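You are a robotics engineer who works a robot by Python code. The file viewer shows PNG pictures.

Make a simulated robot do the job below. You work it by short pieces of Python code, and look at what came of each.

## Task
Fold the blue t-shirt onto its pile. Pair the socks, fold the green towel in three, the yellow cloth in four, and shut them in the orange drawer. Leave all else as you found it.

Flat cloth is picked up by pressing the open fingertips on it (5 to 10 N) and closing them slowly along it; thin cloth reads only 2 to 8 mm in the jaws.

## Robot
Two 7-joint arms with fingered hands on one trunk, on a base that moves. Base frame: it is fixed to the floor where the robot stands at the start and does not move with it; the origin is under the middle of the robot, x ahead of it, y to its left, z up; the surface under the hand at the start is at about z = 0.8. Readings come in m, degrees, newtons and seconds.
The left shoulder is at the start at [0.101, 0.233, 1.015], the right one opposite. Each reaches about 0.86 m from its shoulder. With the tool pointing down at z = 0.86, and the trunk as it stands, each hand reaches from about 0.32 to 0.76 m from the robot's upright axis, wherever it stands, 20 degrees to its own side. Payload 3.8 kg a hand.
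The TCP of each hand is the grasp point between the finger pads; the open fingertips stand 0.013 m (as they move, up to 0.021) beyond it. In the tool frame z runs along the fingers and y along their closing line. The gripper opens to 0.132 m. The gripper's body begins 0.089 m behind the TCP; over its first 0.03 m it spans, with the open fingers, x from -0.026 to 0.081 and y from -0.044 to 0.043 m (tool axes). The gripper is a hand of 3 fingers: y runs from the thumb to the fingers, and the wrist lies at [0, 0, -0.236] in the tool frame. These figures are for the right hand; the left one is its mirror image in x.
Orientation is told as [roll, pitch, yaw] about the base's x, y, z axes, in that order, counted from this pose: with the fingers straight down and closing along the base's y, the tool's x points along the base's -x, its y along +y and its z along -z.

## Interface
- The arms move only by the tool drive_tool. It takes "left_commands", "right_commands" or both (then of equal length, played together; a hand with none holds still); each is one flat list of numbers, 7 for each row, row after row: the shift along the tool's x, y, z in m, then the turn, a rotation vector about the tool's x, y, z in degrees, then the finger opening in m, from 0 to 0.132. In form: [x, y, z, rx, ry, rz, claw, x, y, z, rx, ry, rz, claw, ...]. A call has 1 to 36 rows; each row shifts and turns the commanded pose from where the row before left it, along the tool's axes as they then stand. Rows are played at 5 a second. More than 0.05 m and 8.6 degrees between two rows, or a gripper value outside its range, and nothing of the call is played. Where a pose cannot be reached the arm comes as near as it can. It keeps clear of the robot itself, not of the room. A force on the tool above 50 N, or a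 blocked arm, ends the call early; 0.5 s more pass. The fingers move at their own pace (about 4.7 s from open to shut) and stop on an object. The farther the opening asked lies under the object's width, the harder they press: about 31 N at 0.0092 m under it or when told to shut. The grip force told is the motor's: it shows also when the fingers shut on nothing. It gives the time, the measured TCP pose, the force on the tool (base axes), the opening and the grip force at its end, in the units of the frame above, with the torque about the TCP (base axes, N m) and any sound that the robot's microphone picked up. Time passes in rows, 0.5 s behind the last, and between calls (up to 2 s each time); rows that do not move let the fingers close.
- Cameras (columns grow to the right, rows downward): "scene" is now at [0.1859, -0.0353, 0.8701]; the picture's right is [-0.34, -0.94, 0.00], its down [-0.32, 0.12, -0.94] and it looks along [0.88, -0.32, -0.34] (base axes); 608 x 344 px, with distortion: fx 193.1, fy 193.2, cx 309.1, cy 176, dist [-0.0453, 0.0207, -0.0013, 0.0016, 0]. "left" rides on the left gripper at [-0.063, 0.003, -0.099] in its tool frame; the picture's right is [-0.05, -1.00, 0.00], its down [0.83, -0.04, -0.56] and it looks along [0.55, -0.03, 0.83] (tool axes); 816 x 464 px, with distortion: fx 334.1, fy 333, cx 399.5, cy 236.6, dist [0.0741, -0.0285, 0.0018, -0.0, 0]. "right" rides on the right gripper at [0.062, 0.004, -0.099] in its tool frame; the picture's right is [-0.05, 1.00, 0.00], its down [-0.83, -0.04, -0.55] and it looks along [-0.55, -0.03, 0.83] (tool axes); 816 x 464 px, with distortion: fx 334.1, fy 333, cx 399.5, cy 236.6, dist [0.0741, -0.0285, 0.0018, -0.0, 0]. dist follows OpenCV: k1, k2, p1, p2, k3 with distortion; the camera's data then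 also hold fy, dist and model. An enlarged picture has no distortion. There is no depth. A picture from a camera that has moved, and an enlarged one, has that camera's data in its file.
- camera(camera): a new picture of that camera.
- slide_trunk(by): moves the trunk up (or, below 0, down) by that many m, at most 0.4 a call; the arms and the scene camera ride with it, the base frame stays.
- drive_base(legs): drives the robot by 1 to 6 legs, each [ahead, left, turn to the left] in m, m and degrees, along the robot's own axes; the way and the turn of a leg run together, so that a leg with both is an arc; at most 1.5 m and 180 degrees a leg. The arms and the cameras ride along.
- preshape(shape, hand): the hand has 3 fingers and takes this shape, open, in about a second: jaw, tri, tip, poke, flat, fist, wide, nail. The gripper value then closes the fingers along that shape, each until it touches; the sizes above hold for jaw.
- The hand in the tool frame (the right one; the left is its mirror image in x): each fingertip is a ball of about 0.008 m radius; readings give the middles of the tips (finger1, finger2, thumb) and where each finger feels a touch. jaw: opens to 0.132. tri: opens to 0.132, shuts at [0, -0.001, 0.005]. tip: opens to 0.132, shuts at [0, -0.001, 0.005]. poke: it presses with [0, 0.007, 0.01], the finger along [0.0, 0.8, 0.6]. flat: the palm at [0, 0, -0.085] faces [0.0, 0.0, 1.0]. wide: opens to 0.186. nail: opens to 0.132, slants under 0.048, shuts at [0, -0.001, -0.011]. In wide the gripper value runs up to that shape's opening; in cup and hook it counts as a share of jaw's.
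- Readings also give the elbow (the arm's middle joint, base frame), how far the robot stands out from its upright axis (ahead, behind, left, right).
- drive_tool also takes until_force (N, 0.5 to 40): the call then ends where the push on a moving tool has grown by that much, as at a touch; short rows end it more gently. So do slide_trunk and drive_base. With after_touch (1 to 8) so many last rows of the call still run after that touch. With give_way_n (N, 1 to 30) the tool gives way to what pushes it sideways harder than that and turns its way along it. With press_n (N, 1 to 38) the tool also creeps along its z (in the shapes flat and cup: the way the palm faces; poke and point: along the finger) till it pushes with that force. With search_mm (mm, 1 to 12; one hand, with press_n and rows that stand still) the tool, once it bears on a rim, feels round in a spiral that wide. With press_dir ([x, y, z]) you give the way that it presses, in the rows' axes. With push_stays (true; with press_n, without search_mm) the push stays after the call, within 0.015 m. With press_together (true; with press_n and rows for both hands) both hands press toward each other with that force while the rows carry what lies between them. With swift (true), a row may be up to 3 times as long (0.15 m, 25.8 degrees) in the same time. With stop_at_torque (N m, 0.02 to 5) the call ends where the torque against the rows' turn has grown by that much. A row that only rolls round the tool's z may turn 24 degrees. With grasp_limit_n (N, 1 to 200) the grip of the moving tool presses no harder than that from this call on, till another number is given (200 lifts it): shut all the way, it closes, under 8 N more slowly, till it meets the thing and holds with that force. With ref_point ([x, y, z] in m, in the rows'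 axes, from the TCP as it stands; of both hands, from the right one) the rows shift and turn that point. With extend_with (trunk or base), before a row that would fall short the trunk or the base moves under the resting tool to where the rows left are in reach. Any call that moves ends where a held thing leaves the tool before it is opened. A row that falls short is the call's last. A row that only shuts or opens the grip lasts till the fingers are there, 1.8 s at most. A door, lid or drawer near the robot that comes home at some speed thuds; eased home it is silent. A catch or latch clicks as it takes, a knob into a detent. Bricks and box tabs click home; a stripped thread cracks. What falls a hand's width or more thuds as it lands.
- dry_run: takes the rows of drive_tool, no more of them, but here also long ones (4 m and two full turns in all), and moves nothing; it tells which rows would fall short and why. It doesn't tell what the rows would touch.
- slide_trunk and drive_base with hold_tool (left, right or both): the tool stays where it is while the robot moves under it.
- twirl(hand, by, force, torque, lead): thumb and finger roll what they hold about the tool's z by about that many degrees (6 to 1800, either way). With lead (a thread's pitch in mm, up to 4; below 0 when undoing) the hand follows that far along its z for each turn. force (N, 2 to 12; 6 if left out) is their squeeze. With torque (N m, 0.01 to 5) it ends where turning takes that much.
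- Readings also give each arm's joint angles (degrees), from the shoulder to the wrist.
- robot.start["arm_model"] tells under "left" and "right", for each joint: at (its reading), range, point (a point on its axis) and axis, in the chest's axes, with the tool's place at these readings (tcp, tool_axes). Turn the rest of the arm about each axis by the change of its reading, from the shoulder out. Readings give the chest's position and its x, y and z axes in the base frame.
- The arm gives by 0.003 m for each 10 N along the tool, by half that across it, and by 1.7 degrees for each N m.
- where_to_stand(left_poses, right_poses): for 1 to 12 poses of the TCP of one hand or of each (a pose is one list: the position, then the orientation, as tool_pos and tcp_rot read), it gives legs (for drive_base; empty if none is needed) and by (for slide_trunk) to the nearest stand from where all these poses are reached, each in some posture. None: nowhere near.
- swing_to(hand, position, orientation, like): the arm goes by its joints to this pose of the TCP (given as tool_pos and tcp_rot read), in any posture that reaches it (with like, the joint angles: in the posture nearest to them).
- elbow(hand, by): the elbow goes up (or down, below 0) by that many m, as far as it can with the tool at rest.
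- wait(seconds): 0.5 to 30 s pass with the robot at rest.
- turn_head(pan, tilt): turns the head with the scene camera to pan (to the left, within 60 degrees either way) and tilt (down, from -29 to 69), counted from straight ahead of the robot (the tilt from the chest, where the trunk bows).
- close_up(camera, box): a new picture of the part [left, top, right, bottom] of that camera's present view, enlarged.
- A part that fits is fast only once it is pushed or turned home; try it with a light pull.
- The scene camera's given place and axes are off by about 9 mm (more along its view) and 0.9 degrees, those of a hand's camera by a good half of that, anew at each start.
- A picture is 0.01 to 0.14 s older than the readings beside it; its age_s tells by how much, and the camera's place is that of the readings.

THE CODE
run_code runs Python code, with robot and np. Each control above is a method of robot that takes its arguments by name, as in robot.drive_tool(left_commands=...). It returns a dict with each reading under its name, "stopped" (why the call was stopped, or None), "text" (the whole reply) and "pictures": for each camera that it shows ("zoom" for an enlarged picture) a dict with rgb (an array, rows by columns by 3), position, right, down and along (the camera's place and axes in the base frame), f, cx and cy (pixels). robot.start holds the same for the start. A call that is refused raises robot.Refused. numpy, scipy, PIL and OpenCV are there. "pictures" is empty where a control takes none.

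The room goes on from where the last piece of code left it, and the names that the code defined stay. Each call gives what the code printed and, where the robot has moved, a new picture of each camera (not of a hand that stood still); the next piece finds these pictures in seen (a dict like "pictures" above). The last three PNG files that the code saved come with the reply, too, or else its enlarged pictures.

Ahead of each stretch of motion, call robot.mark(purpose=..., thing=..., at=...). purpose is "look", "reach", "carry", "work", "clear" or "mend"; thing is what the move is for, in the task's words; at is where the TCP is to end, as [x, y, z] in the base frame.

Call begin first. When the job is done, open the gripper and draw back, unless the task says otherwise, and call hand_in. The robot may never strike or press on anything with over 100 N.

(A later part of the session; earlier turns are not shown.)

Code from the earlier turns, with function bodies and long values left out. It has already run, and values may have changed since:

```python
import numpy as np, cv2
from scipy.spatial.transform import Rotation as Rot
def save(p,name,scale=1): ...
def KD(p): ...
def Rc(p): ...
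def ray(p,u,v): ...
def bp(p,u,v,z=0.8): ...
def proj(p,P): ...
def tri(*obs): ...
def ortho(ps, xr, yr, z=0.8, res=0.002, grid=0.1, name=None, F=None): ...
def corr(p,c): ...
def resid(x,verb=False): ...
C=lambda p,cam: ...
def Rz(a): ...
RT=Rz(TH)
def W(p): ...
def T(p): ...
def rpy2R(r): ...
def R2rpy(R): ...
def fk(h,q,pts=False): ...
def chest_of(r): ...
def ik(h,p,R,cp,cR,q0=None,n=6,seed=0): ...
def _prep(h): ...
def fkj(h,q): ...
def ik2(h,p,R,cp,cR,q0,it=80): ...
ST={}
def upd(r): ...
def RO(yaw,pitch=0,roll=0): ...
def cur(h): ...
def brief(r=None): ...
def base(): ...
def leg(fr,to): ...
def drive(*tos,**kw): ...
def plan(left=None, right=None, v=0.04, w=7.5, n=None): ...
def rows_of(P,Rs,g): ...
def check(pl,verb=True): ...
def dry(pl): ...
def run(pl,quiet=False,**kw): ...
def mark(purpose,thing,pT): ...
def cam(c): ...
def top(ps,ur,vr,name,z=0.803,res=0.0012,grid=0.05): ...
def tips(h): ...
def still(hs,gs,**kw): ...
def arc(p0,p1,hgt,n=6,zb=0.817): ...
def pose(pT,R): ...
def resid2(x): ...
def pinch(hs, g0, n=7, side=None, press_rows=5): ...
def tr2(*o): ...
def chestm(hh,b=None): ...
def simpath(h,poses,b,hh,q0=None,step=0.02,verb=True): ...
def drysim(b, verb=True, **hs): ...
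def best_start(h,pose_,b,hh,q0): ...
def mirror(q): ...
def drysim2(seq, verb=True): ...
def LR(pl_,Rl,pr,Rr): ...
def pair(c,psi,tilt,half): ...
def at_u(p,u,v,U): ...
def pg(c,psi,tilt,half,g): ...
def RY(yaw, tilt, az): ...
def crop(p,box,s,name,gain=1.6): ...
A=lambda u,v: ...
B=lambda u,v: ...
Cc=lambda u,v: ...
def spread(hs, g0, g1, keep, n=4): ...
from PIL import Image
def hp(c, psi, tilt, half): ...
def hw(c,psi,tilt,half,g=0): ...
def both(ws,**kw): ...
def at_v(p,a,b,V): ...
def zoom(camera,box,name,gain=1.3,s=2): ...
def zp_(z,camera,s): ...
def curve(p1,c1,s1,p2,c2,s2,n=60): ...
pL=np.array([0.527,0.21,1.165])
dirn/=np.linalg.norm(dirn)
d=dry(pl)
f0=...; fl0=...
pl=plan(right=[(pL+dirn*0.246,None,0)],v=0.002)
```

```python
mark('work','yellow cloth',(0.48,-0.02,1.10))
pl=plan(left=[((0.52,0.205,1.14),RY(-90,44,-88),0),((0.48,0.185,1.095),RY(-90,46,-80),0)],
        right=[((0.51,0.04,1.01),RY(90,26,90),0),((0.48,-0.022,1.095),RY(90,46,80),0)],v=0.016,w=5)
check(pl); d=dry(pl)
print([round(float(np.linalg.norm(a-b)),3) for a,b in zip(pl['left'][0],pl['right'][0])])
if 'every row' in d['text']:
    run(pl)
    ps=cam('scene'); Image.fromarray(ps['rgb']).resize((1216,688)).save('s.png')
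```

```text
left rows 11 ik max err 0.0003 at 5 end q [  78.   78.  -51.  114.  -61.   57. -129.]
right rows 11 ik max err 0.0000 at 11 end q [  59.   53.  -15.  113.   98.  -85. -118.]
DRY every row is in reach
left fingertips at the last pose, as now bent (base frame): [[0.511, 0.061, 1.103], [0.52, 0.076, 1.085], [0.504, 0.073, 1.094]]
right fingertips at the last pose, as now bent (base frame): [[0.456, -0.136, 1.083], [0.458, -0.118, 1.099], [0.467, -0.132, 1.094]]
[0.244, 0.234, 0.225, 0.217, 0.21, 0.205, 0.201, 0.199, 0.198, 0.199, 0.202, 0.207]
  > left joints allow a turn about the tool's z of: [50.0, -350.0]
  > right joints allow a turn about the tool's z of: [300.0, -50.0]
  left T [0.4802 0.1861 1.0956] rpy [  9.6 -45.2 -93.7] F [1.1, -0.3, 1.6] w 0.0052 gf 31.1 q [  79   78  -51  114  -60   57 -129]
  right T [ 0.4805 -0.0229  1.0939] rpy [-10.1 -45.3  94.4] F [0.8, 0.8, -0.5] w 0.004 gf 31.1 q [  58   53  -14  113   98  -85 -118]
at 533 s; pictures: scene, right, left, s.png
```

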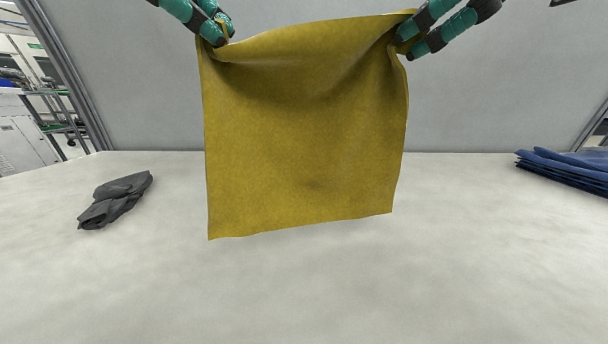

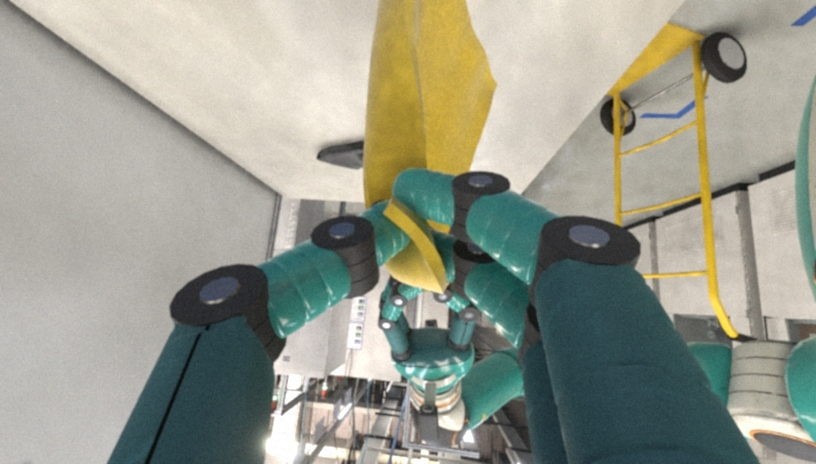

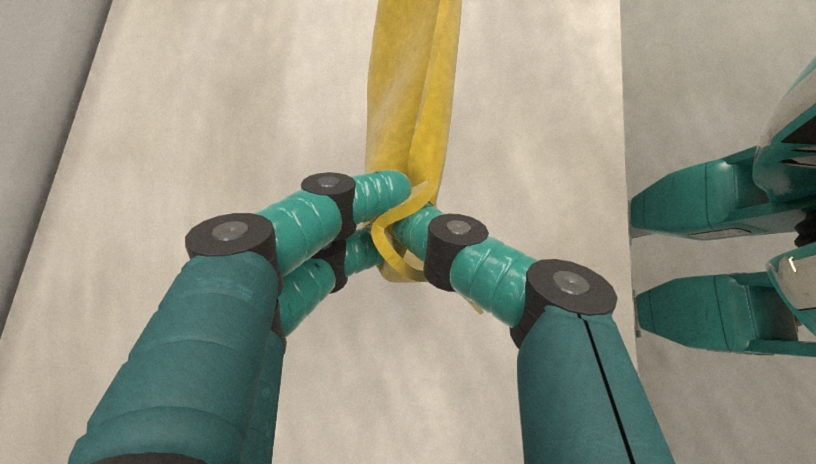

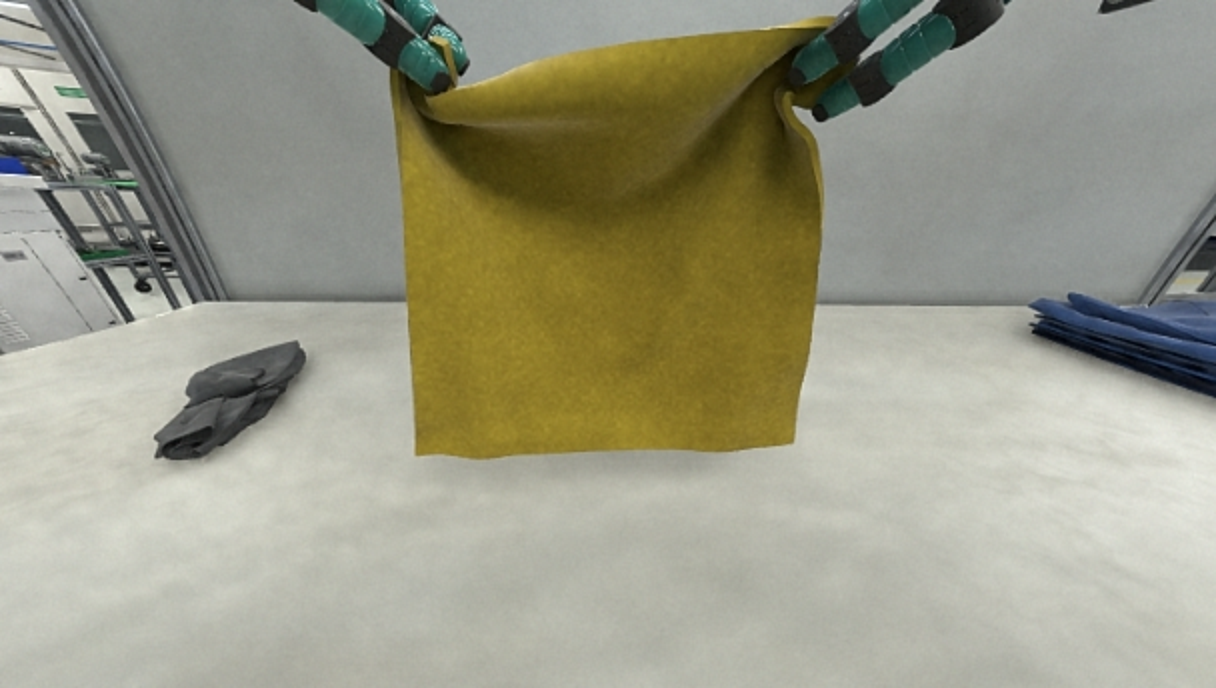

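```python
ps=cam('scene'); pr_=cam('right'); pl_=cam('left')
Image.fromarray(ps['rgb']).resize((1216,688)).save('s.png'); Image.fromarray(pr_['rgb']).save('r.png')
for a,b in((208,228),(397,222)): print(at_u(ps,a,b,0.48))
vc=0.082
def two(u,z,tin,pit,half=0.105,g=0):
    RL=RT@Rot.from_euler('y',-pit,degrees=True).as_matrix()@RT.T@RY(-90,tin,-90); RR=RT@Rot.from_euler('y',-pit,degrees=True).as_matrix()@RT.T@RY(90,tin,90)
    return ((u,vc+half,z),RL,g),((u,vc-half,z),RR,g)
ws=[two(0.435,1.08,46,0),two(0.46,1.04,46,-4),two(0.52,0.985,46,-6),two(0.585,0.93,45,0)]
ws2=[two(0.565,0.905,44,14),two(0.515,0.875,41,26),two(0.47,0.842,38,30)]
pl=both(ws+ws2,v=0.02,w=5); check(pl); d=dry(pl)
```

```text
[0.48  0.246 0.84 ]
[ 0.48  -0.054  0.855]
left rows 25 ik max err 0.0003 at 2 end q [  50.   69.  -64.  122. -127.   30. -118.]
right rows 25 ik max err 0.0003 at 2 end q [  26.   46.  -28.  121.   56.  -57. -142.]
DRY every row is in reach
left fingertips at the last pose, as now bent (base frame): [[0.5, 0.064, 0.849], [0.515, 0.08, 0.837], [0.496, 0.076, 0.838]]
right fingertips at the last pose, as now bent (base frame): [[0.451, -0.136, 0.831], [0.447, -0.116, 0.842], [0.457, -0.129, 0.843]]
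at 536 s; pictures: scene, s.png, r.png
```

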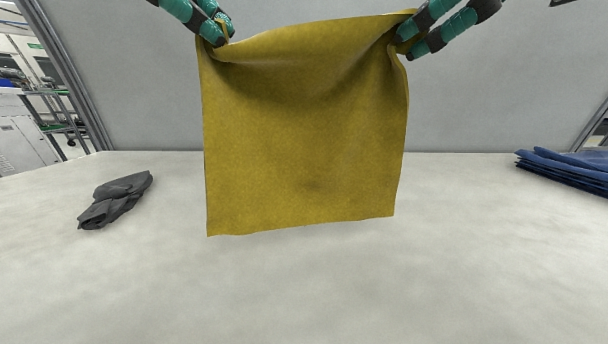

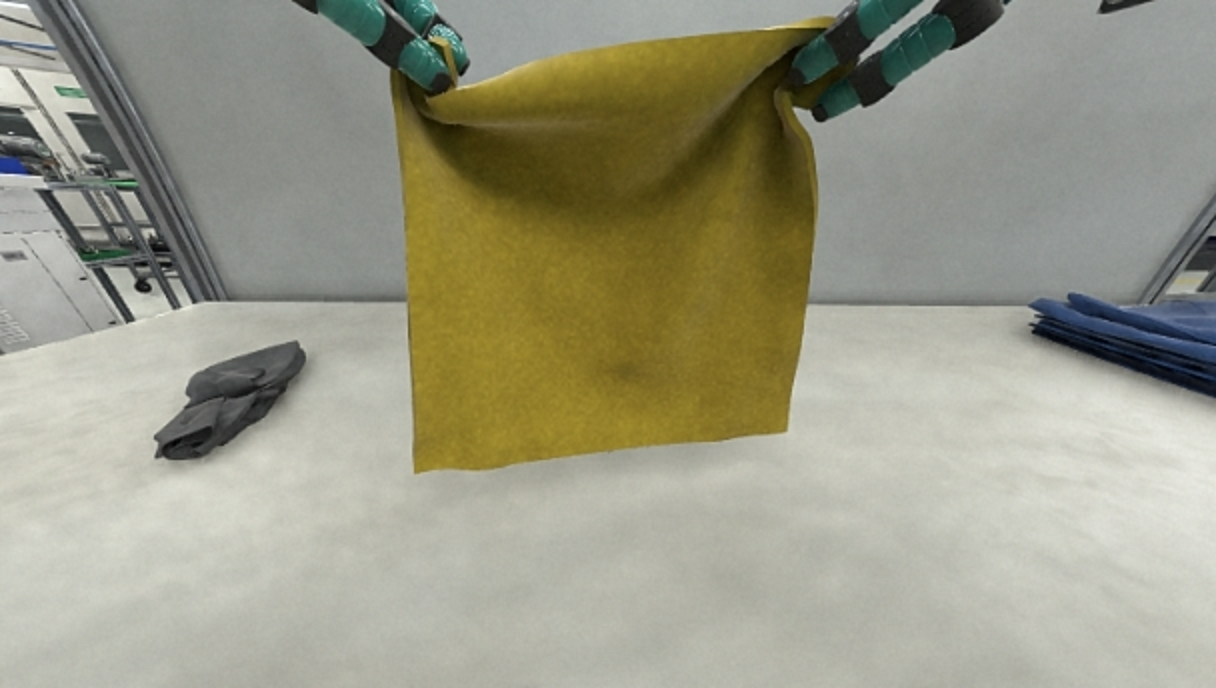

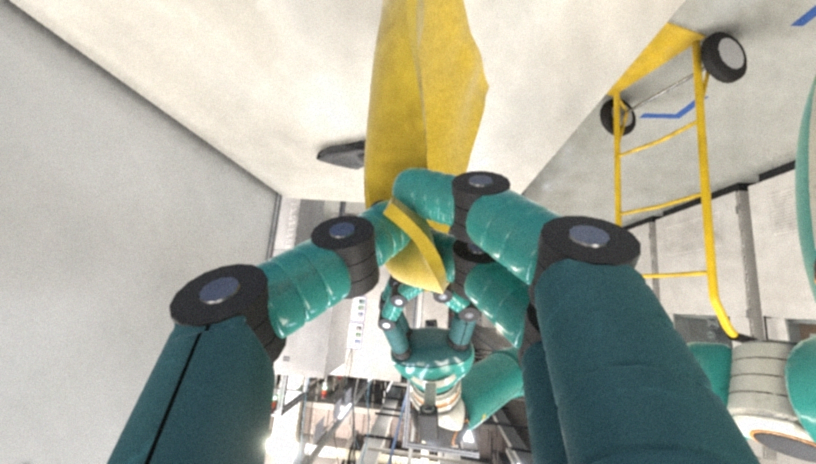

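```python
mark('work','yellow cloth',(0.47,-0.023,0.84))
ws=[two(0.445,1.075,46,0),two(0.465,1.04,46,-4),two(0.525,0.985,46,-6),two(0.59,0.93,45,0)]
pl=both(ws,v=[0.012,0.014,0.018,0.018],w=5); check(pl); run(pl)
print(T(ST['left_elbow']),T(ST['right_elbow']))
ps=cam('scene'); Image.fromarray(ps['rgb']).resize((1216,688)).save('s.png')
top([ps],(0.36,0.68),(-0.14,0.32),'t1',z=0.808,res=0.0006,grid=0.02)
```

```text
left rows 17 ik max err 0.0003 at 5 end q [  72.   54.  -59.   76.  -61.   64. -156.]
right rows 17 ik max err 0.0002 at 5 end q [  59.   39.  -26.   76.   92.  -83. -148.]
  > left joints allow a turn about the tool's z of: [20.0, -360.0]
  > right joints allow a turn about the tool's z of: [320.0, -20.0]
  left T [0.5906 0.1868 0.9305] rpy [  0.8 -45.1 -90.7] F [1.1, 0.0, 1.6] w 0.0052 gf 31.4 q [  72   54  -58   76  -61   64 -156]
  right T [ 0.5903 -0.0227  0.9304] rpy [ -0.4 -45.3  90.3] F [0.6, 0.4, -0.4] w 0.004 gf 31.2 q [  59   39  -26   76   92  -83 -149]
[0.3297 0.5018 1.1151] [ 0.3218 -0.306   1.029 ]
at 540 s; pictures: scene, right, left, s.png, t1.png
```

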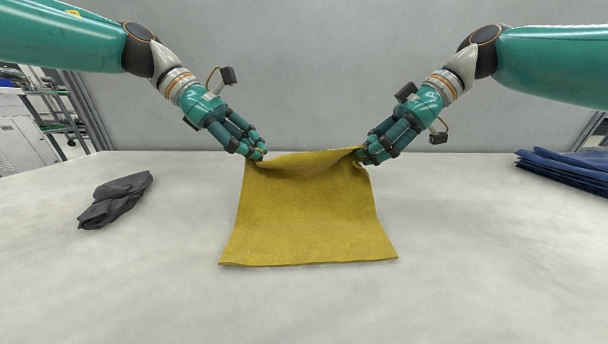

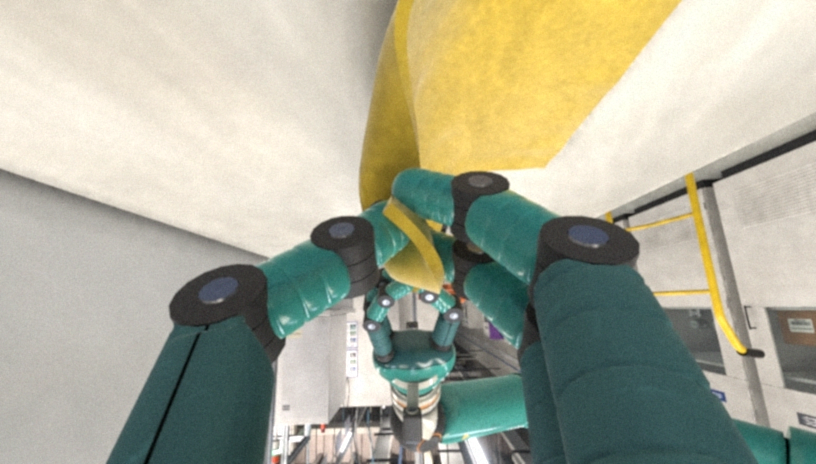

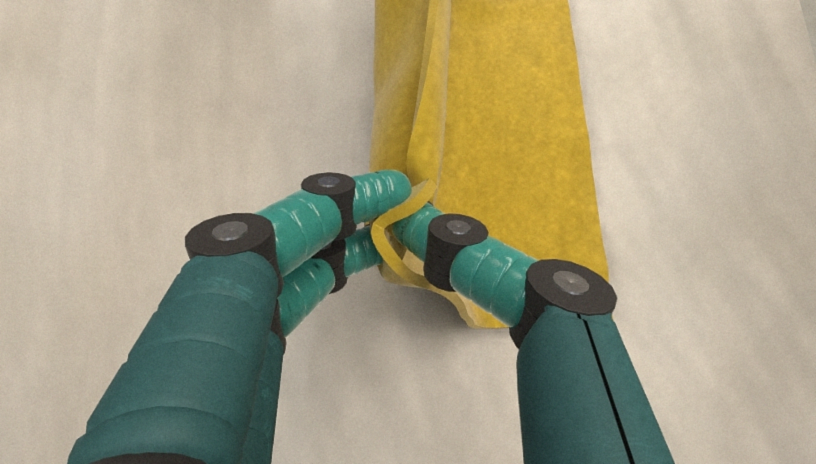

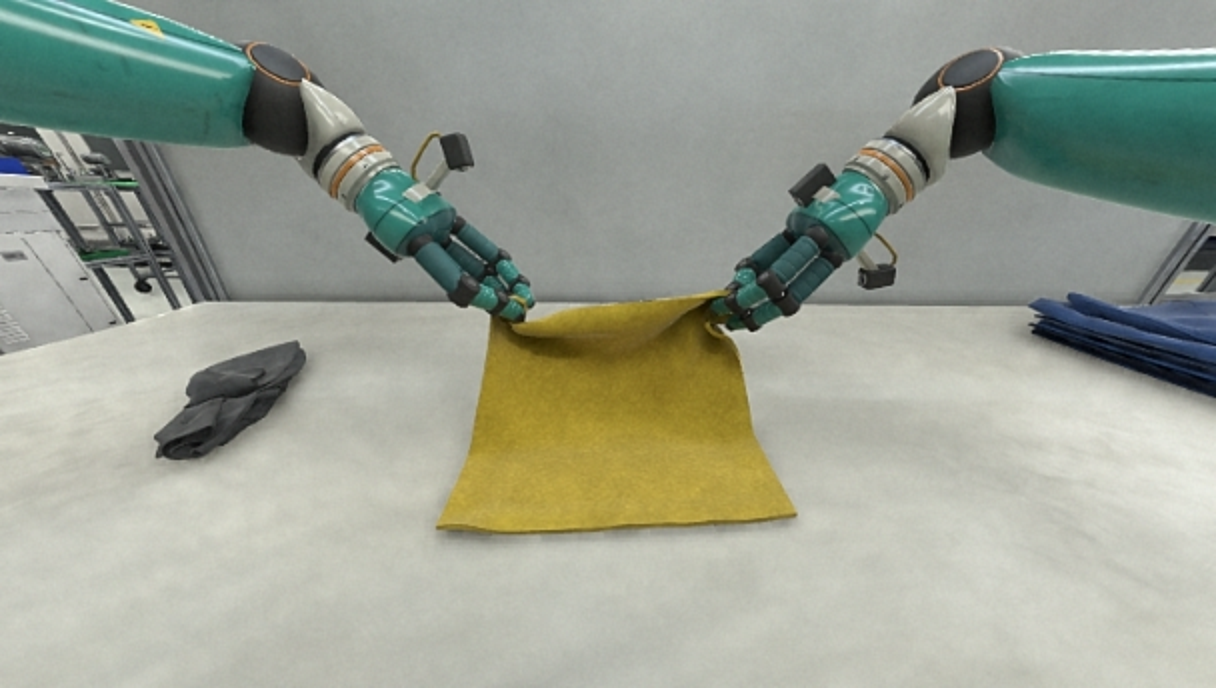

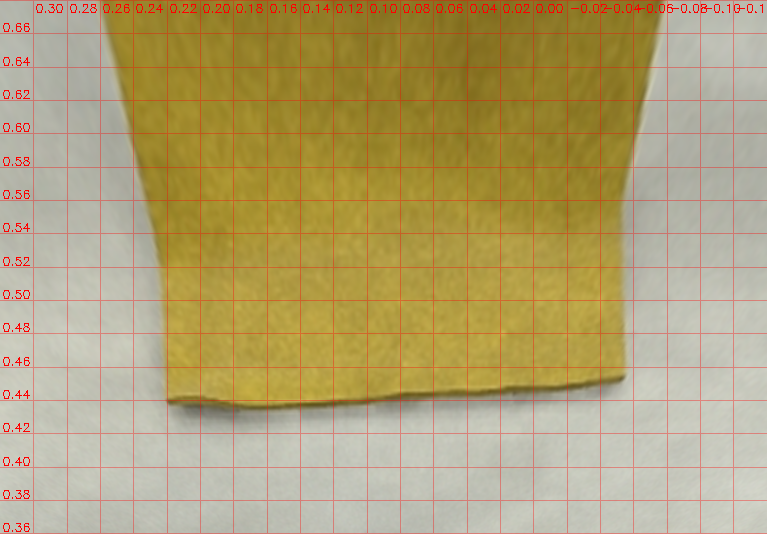

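```python
def two2(u,z,tin,pit,half=0.106,sk=0.005,g=0):
    a,b=two(u,z,tin,pit,half,g); return ((a[0][0]-sk,a[0][1],a[0][2]),a[1],g),((b[0][0]+sk,b[0][1],b[0][2]),b[1],g)
vc=0.083
ws=[two2(0.575,0.905,44,12,sk=0.002),two2(0.53,0.877,42,24,sk=0.004),two2(0.488,0.848,40,30)]
pl=both(ws,v=[0.014,0.016,0.012],w=5); check(pl); d=dry(pl)
if 'every row' in d['text']:
    run(pl)
    ps=cam('scene'); pl_=cam('left'); pr_=cam('right')
    z1=zoom('scene',[190,160,430,296],'z1',gain=1.3,s=2)
    top([ps],(0.40,0.66),(-0.10,0.28),'t1',z=0.82,res=0.0005,grid=0.02)
```

```text
left rows 12 ik max err 0.0002 at 7 end q [  51.   69.  -63.  119. -119.   28. -126.]
right rows 12 ik max err 0.0000 at 7 end q [  28.   45.  -27.  116.   61.  -57. -147.]
DRY every row is in reach
left fingertips at the last pose, as now bent (base frame): [[0.511, 0.064, 0.855], [0.526, 0.078, 0.843], [0.508, 0.075, 0.845]]
right fingertips at the last pose, as now bent (base frame): [[0.474, -0.142, 0.837], [0.469, -0.121, 0.848], [0.479, -0.135, 0.849]]
  > left joints allow a turn about the tool's z of: [100.0, -360.0]
  > right joints allow a turn about the tool's z of: [250.0, -200.0]
  left T [0.4826 0.1894 0.8493] rpy [  36.7  -33.9 -112.3] F [1.2, -0.1, 1.5] w 0.0047 gf 31.0 q [  52   69  -65  119 -119   27 -124]
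  right T [ 0.493  -0.0238  0.8488] rpy [-37.  -33.8 112.8] F [0.6, 1.2, 0.2] w 0.004 gf 30.9 q [  28   46  -27  116   62  -57 -147]
at 543 s; pictures: scene, right, left, z1.png, t1.png
```

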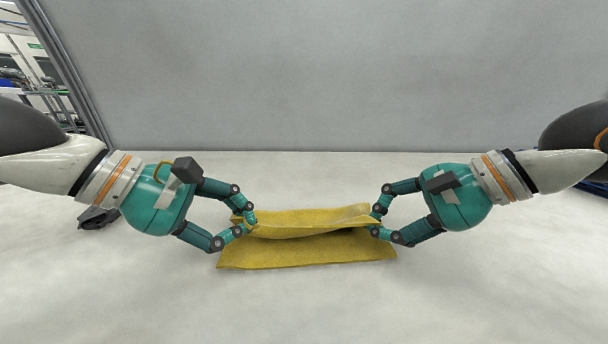

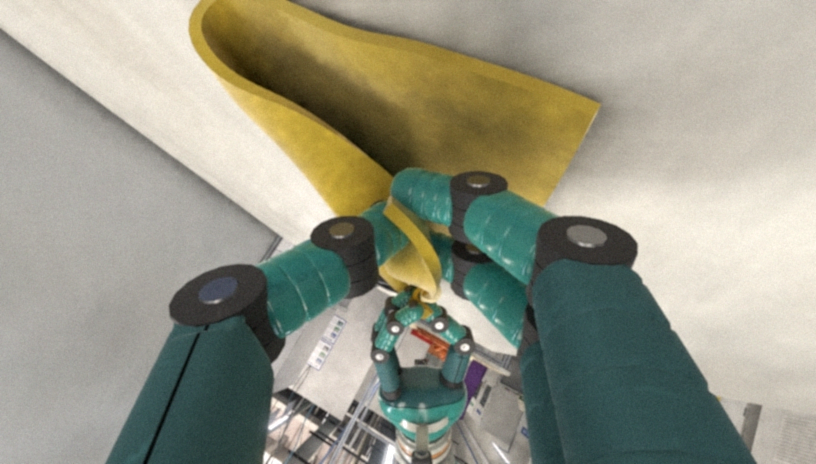

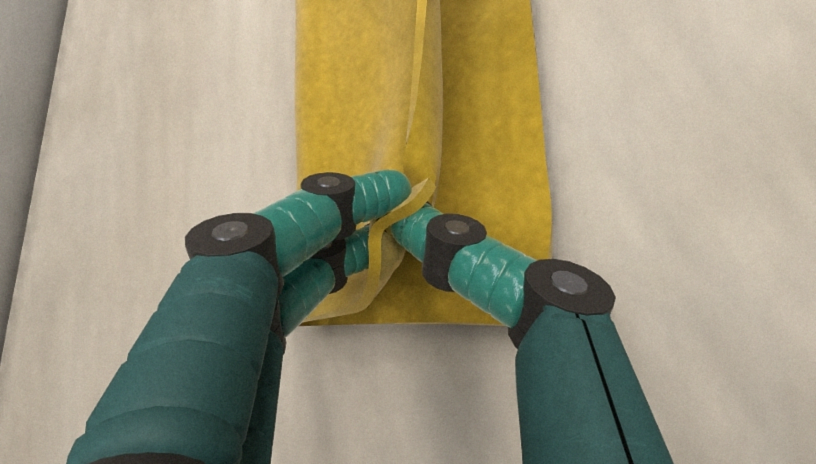

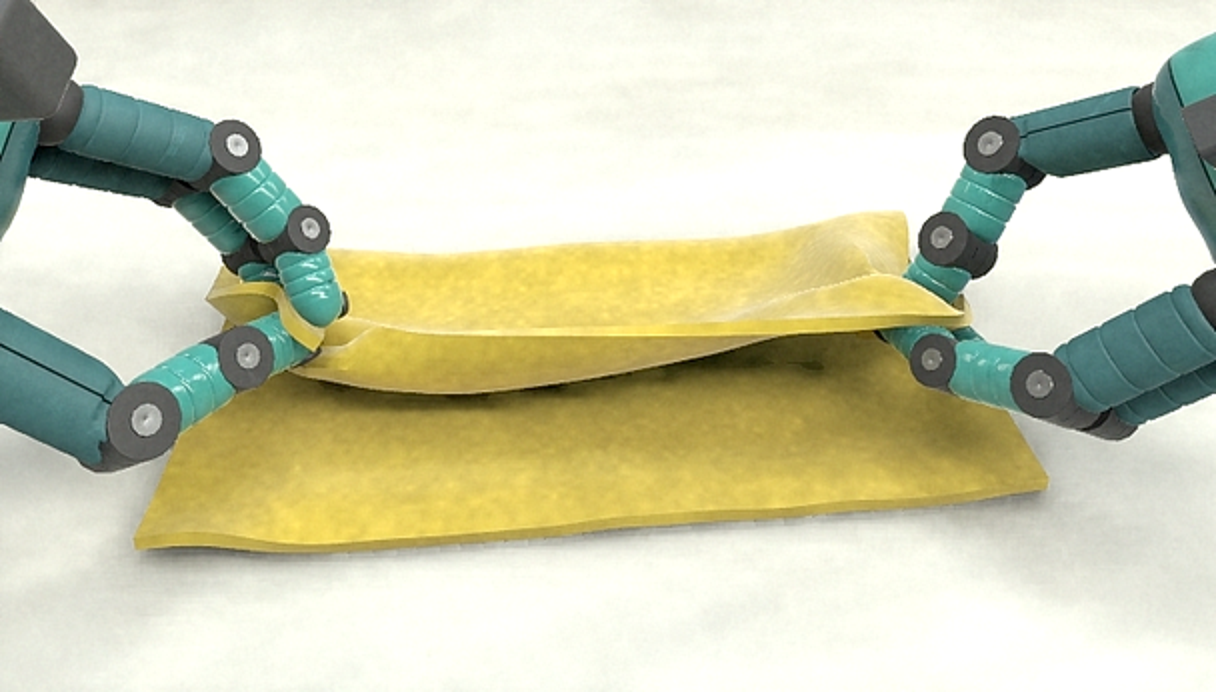

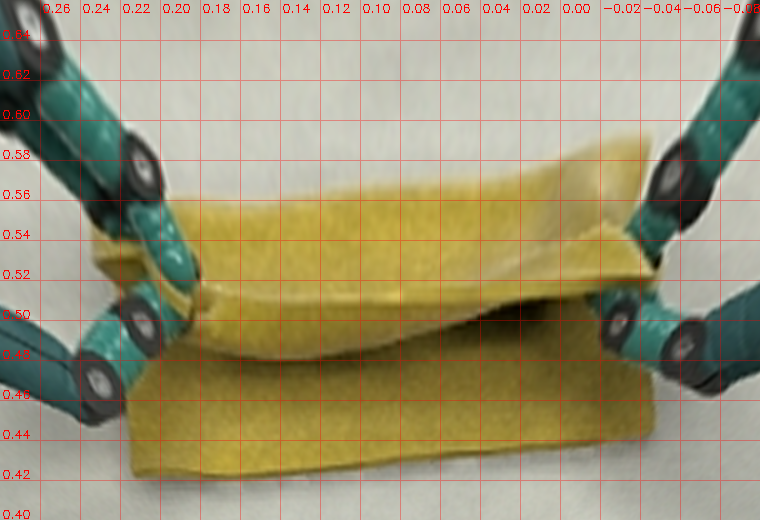

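```python
for y in (5,100,200): print('L fold',T(bp(pl_,297,y,0.813)).round(3),'edge',T(bp(pl_,531+y*0.1,y,0.808)).round(3))
print('R corner',T(bp(pr_,600,103,0.808)).round(3), tr2((pr_,600,103),(ps,397,258)))
Z1=C(z1,'scene')
print('S bottom corners',T(bp(Z1,135/2,543/2,0.808)).round(3),T(bp(Z1,1048/2,478/2,0.808)).round(3))
print('R fold',tr2((pr_,195,15),(Z1,905/2,214/2)))
print('top hem mid',curve(pl_,[(421,20),(416,70),(410,130)],1,Z1,[(380,328),(500,330),(700,324),(900,316),(965,316)],2))
```

```text
L fold [0.578 0.043 0.813] edge [0.443 0.087 0.808]
L fold [0.573 0.105 0.813] edge [0.438 0.131 0.808]
L fold [0.567 0.166 0.813] edge [0.435 0.174 0.808]
R corner [ 0.457 -0.06   0.808] (array([ 0.456, -0.055,  0.803]), array([0., 0.]))
S bottom corners [0.432 0.219 0.808] [ 0.457 -0.055  0.808]
R fold (array([ 0.585, -0.045,  0.82 ]), array([0.001, 0.001]))
top hem mid [[0.4759 0.1123 0.8493 0.    ]
 [0.4778 0.1301 0.8477 0.    ]
 [0.4802 0.1519 0.8459 0.    ]]
at 543 s; pictures: none, as the robot has not moved
```

```python
w1=two2(0.466,0.838,38,42,half=0.109,sk=0.009)
pl=both([w1],v=0.008,w=4); check(pl); d=dry(pl)
if 'every row' in d['text']:
    run(pl)
    mark('clear','yellow cloth',(0.44,-0.09,0.93))
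    (pl0,RL,_),(pr0,RR,_)=w1; pl0=np.array(pl0); pr0=np.array(pr0)
    yl=RT.T@RL[:,1]; zl_=RT.T@RL[:,2]; yr=RT.T@RR[:,1]; zr_=RT.T@RR[:,2]
    pl=plan(left=[(pl0+yl*0.011,RL,0.028),(pl0+yl*0.011+[-0.02,0.04,0.012],RL,0.032)],right=[(pr0-yr*0.011,RR,0.028),(pr0-yr*0.011+[-0.02,-0.04,0.012],RR,0.032)],v=0.012,n=[6,4])
    check(pl); run(pl)
    z1=zoom('scene',[190,160,430,296],'z1',gain=1.3,s=2)
```

```text
left rows 4 ik max err 0.0001 at 1 end q [  35.   67.  -55.  127. -151.   29. -114.]
right rows 4 ik max err 0.0000 at 1 end q [  19.   44.  -27.  123.   46.  -48. -148.]
DRY every row is in reach
left fingertips at the last pose, as now bent (base frame): [[0.486, 0.072, 0.844], [0.503, 0.087, 0.835], [0.485, 0.084, 0.833]]
right fingertips at the last pose, as now bent (base frame): [[0.458, -0.141, 0.827], [0.452, -0.12, 0.837], [0.46, -0.133, 0.839]]
  > left joints allow a turn about the tool's z of: [70.0, -280.0]
  > right joints allow a turn about the tool's z of: [170.0, -170.0]
  left T [0.4572 0.1916 0.8378] rpy [  48.9  -27.4 -117.9] F [1.0, -0.7, 1.7] w 0.0046 gf 30.8 q [  35   66  -54  126 -150   29 -115]
  right T [ 0.475  -0.0251  0.837 ] rpy [-48.4 -27.  117.2] F [0.7, 1.7, 0.0] w 0.004 gf 31.0 q [  19   45  -28  123   45  -48 -147]
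left rows 10 ik max err 0.0001 at 7 end q [  32.   76.  -53.  130. -146.   23. -115.]
right rows 10 ik max err 0.0001 at 7 end q [  15.   53.  -23.  126.   53.  -45. -150.]
  > left joints allow a turn about the tool's z of: [80.0, -350.0]
  > right joints allow a turn about the tool's z of: [220.0, -170.0]
  left T [0.4452 0.232  0.8569] rpy [  48.6  -27.  -117.3] F [1.1, 0.4, 1.6] w 0.0291 gf 0.0 q [  32   76  -52  130 -146   24 -115]
  right T [ 0.4625 -0.0667  0.8575] rpy [-48.9 -27.1 117.9] F [0.6, 1.0, 0.2] w 0.03 gf 0.1 q [  16   54  -24  126   54  -44 -149]
at 546 s; pictures: scene, right, left, z1.png
```

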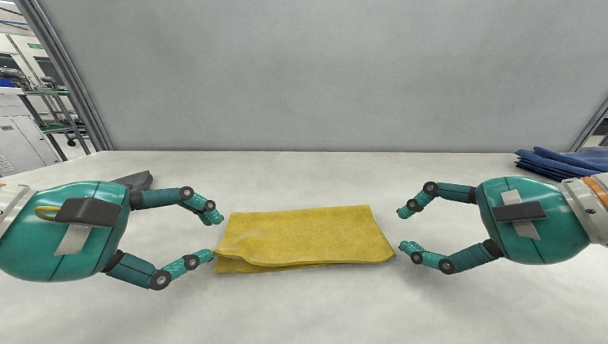

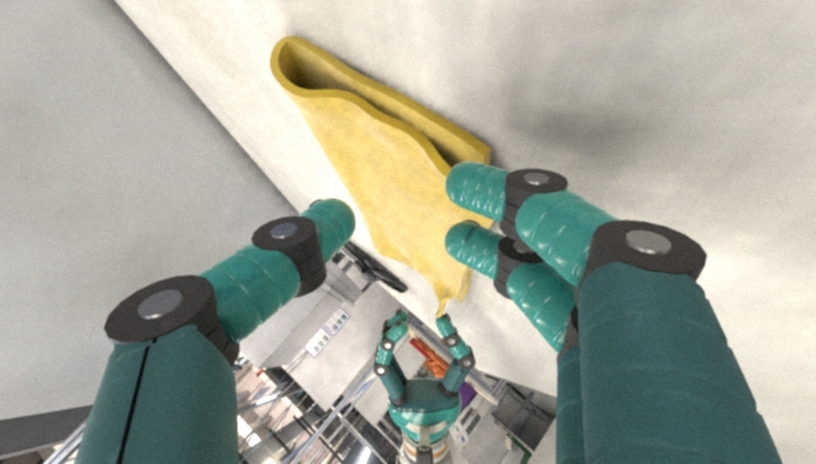

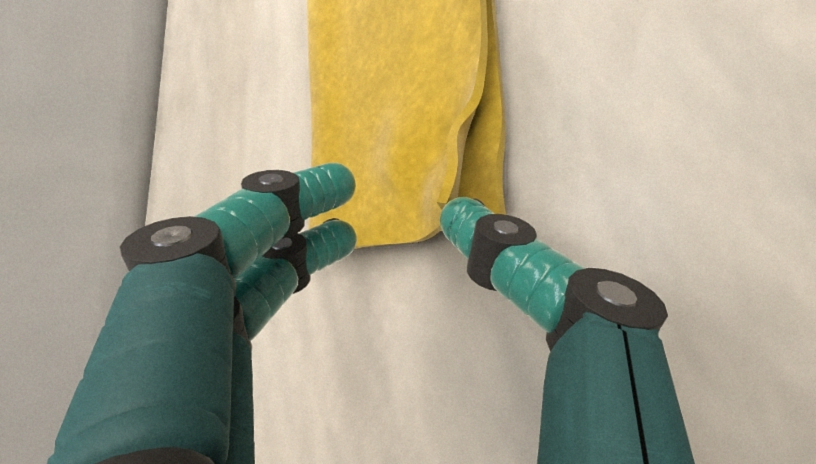

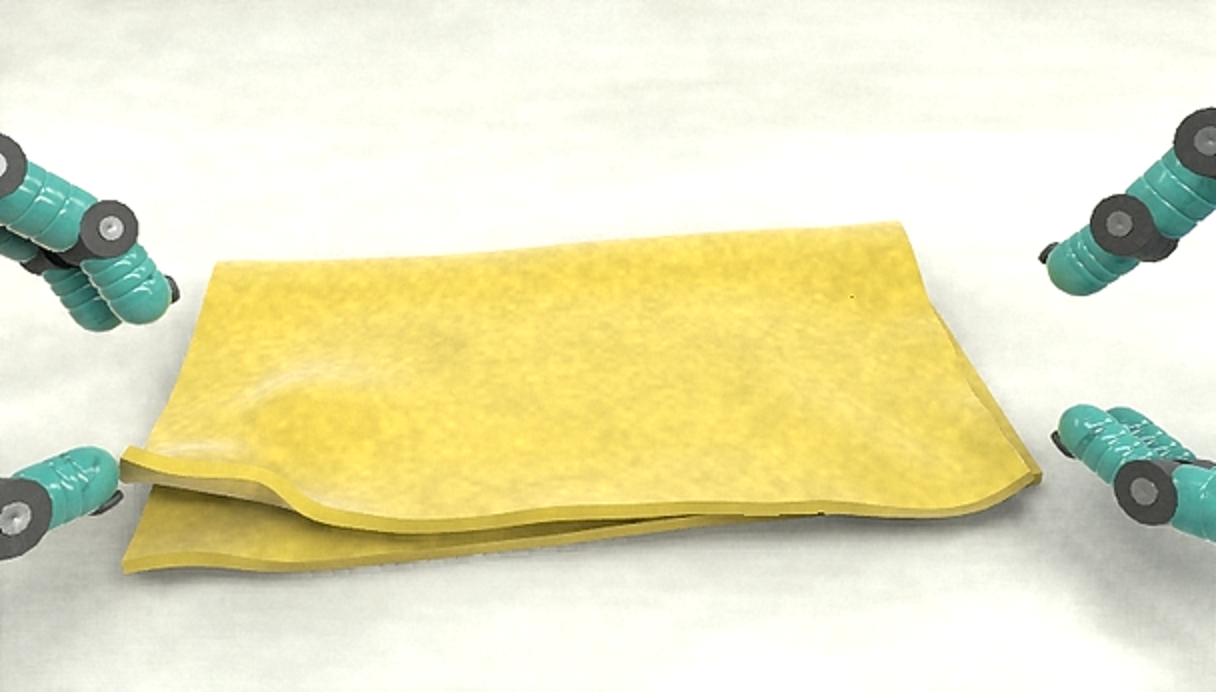

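```python
mark('reach','yellow cloth',(0.525,-0.028,0.822))
Rf=RY(6,7,96)
pl=plan(left=[((0.44,0.245,0.875),RT@Rot.from_euler('y',-38,degrees=True).as_matrix()@RT.T@RY(-88,35,-90),0.035),((0.48,0.15,0.92),RY(-50,20,-30),0.044),((0.522,-0.015,0.885),Rf,0.044),((0.525,-0.028,0.85),Rf,0.044)],
        right=[((0.46,-0.085,0.875),RT@Rot.from_euler('y',-38,degrees=True).as_matrix()@RT.T@RY(88,35,90),0.035),((0.465,-0.16,0.92),RY(78,28,60),0.045),((0.47,-0.21,0.94),RY(72,15,80),0.05),((0.47,-0.21,0.94),RY(72,15,80),0.05)],v=[0.015,0.035,0.035,0.015],w=8)
check(pl); d=dry(pl)
if 'every row' in d['text']:
    run(pl)
    ps=cam('scene'); pl_=cam('left'); pr_=cam('right')
    top([pl_],(0.40,0.64),(-0.12,0.28),'t1',z=0.812,res=0.0005,grid=0.02)
    top([ps],(0.40,0.64),(-0.12,0.28),'t2',z=0.812,res=0.0005,grid=0.02)
```

```text
left rows 21 ik max err 0.0001 at 18 end q [  86.   -3.  -55.   46. -123.   99.  -24.]
right rows 21 ik max err 0.0003 at 16 end q [  45.   68.  -21.  110.   88.  -95. -119.]
DRY every row is in reach
left fingertips at the last pose, as now bent (base frame): [[0.519, -0.123, 0.847], [0.496, -0.12, 0.847], [0.501, -0.17, 0.842]]
right fingertips at the last pose, as now bent (base frame): [[0.385, -0.307, 0.931], [0.397, -0.288, 0.939], [0.432, -0.323, 0.935]]
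  > left joints allow a turn about the tool's z of: [150.0, -210.0]
  > right joints allow a turn about the tool's z of: [290.0, -50.0]
  left T [ 0.5247 -0.0282  0.8506] rpy [ 6.9 -0.1  5.9] F [1.0, -0.1, 1.4] w 0.0434 gf 0.1 q [  88   -1  -62   46 -116   96  -22]
  right T [ 0.4702 -0.2098  0.9394] rpy [  2.1 -15.2  71.7] F [0.2, 0.9, -0.4] w 0.0472 gf 0.1 q [  45   68  -21  109   88  -94 -120]
at 551 s; pictures: scene, right, left, t1.png, t2.png
```

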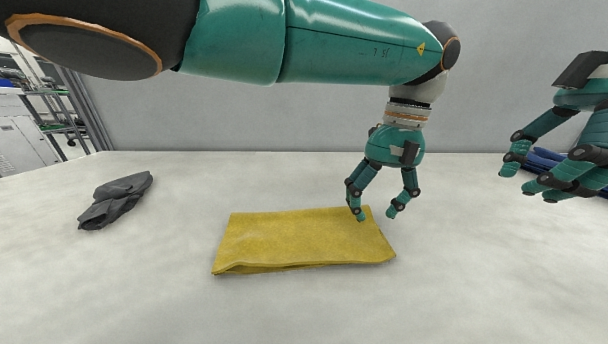

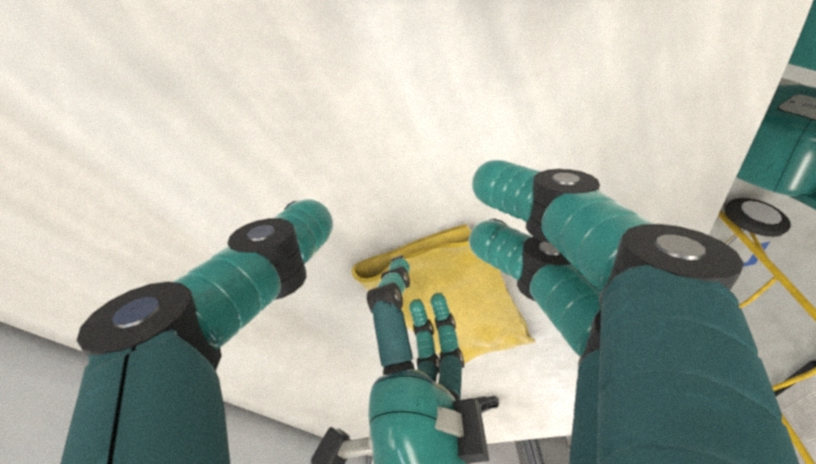

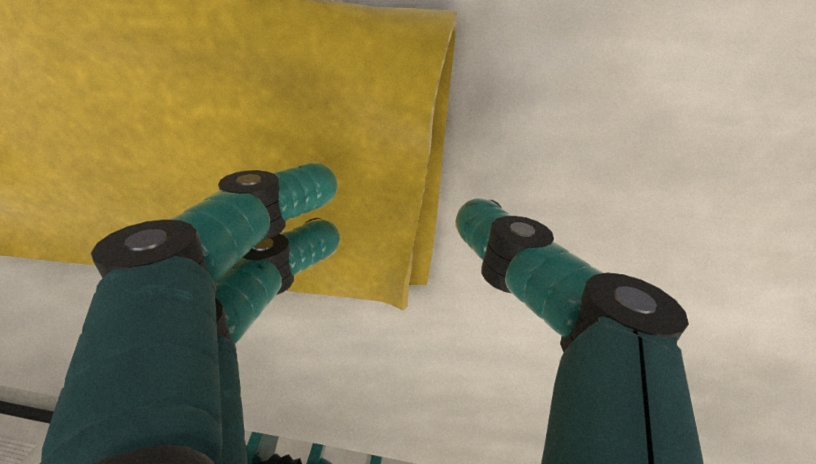

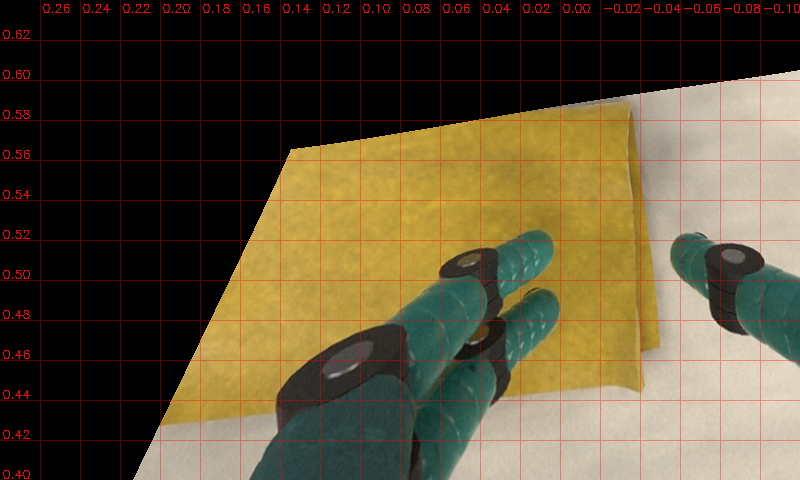

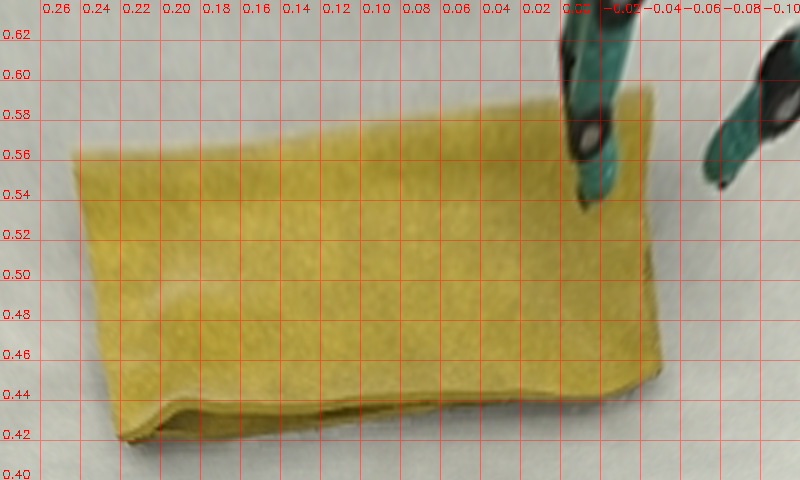

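```python
pl=plan(left=[((0.524,-0.023,0.828),Rf,0.047)],v=0.008); run(pl,quiet=True)
r=pinch(['left'],0.047,n=8,side={'left':1},press_rows=6)
print(tips('left').round(3))
z1=zoom('scene',[300,170,440,280],'z1',gain=1.3,s=2)
```

```text
pressed [('left', array([ 0.5241, -0.0225,  0.821 ]), [0.8, -0.5, 8.1])] None
  > left joints allow a turn about the tool's z of: [150.0, -210.0]
  left T [0.5214 0.001  0.8211] rpy [ 6.9 -0.2  5.8] F [0.2, -1.4, 7.9] w 0.0134 gf 30.6 q [  84    4  -64   54 -116   94  -21]
  right T [ 0.4699 -0.21    0.9395] rpy [  2.1 -15.2  71.7] F [0.5, 0.6, -0.2] w 0.0472 gf 0.0 q [  45   68  -21  109   88  -94 -120]
[[ 0.532  0.012  0.819]
 [ 0.508  0.009  0.819]
 [ 0.522 -0.008  0.819]]
at 557 s; pictures: scene, left, z1.png
```

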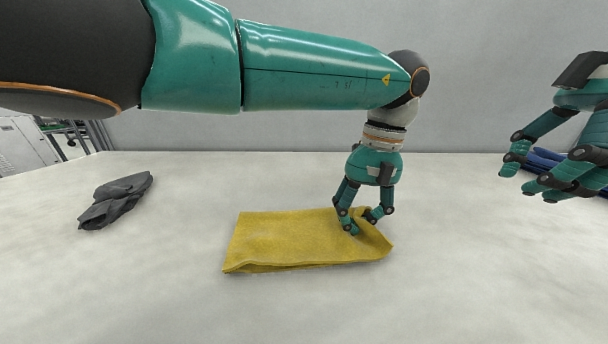

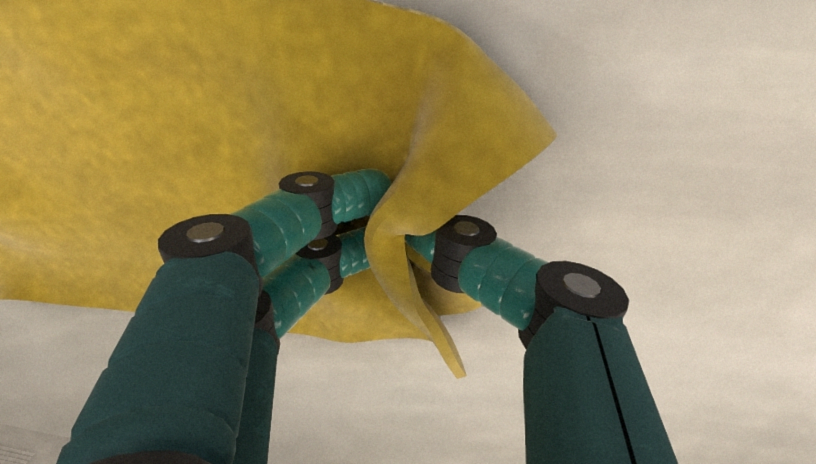

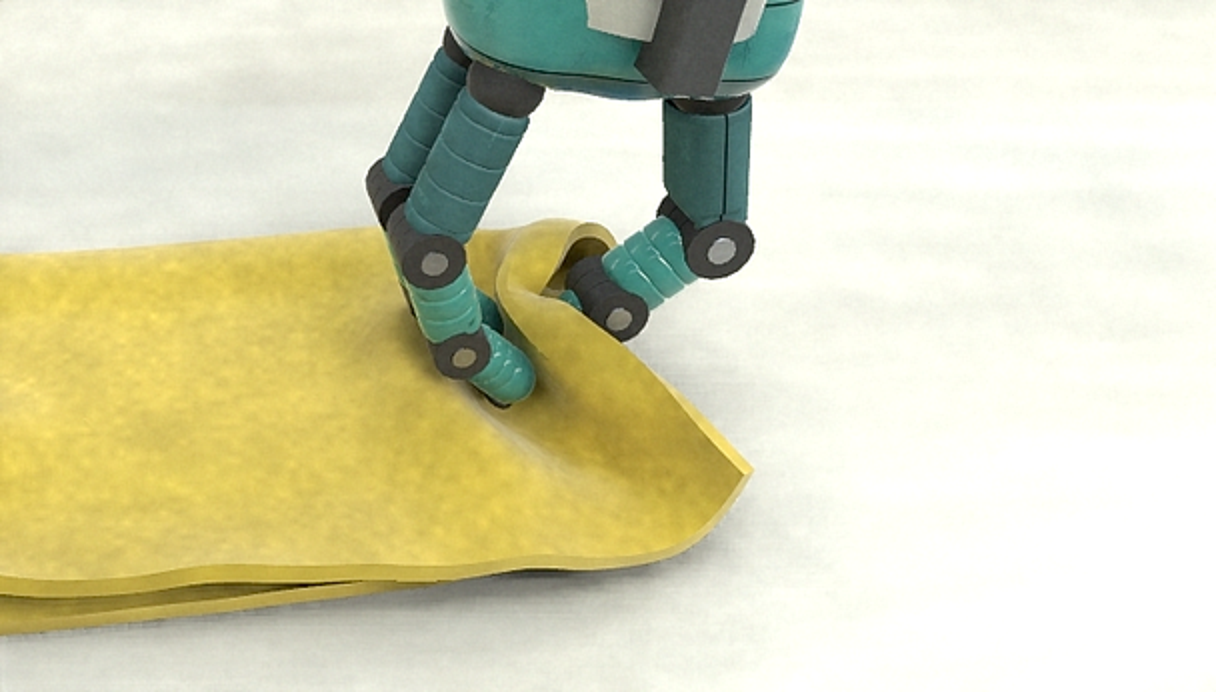

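```python
mark('work','yellow cloth',(0.503,0.175,0.845))
n_=np.array([np.cos(np.radians(96)),np.sin(np.radians(96)),0]); S_=np.array([0.5214,0.001,0.0])
def fp(s,z,t): return (S_+n_*s+[0,0,z],RY(6,t,96),0)
pl=plan(left=[fp(0.008,0.855,2),fp(0.04,0.888,-10),fp(0.075,0.90,-20)],v=0.014,w=4); check(pl); run(pl)
z1=zoom('scene',[210,130,440,290],'z1',gain=1.3,s=2); z2=zoom('right',[330,230,570,400],'z2',gain=1.0,s=1.5)
```

```text
left rows 10 ik max err 0.0000 at 10 end q [  68.   32.  -47.   94. -108.   88.  -19.]
  > left joints allow a turn about the tool's z of: [150.0, -210.0]
  left T [0.513  0.0772 0.8978] rpy [-19.6   0.4   6.2] F [0.9, -0.4, 1.2] w 0.0107 gf 31.2 q [  69   33  -48   94 -108   87  -19]
  right T [ 0.47   -0.21    0.9398] rpy [  2.1 -15.2  71.7] F [0.0, 0.9, 0.0] w 0.0472 gf 0.0 q [  45   68  -21  109   88  -94 -120]
at 560 s; pictures: scene, left, z1.png, z2.png
```

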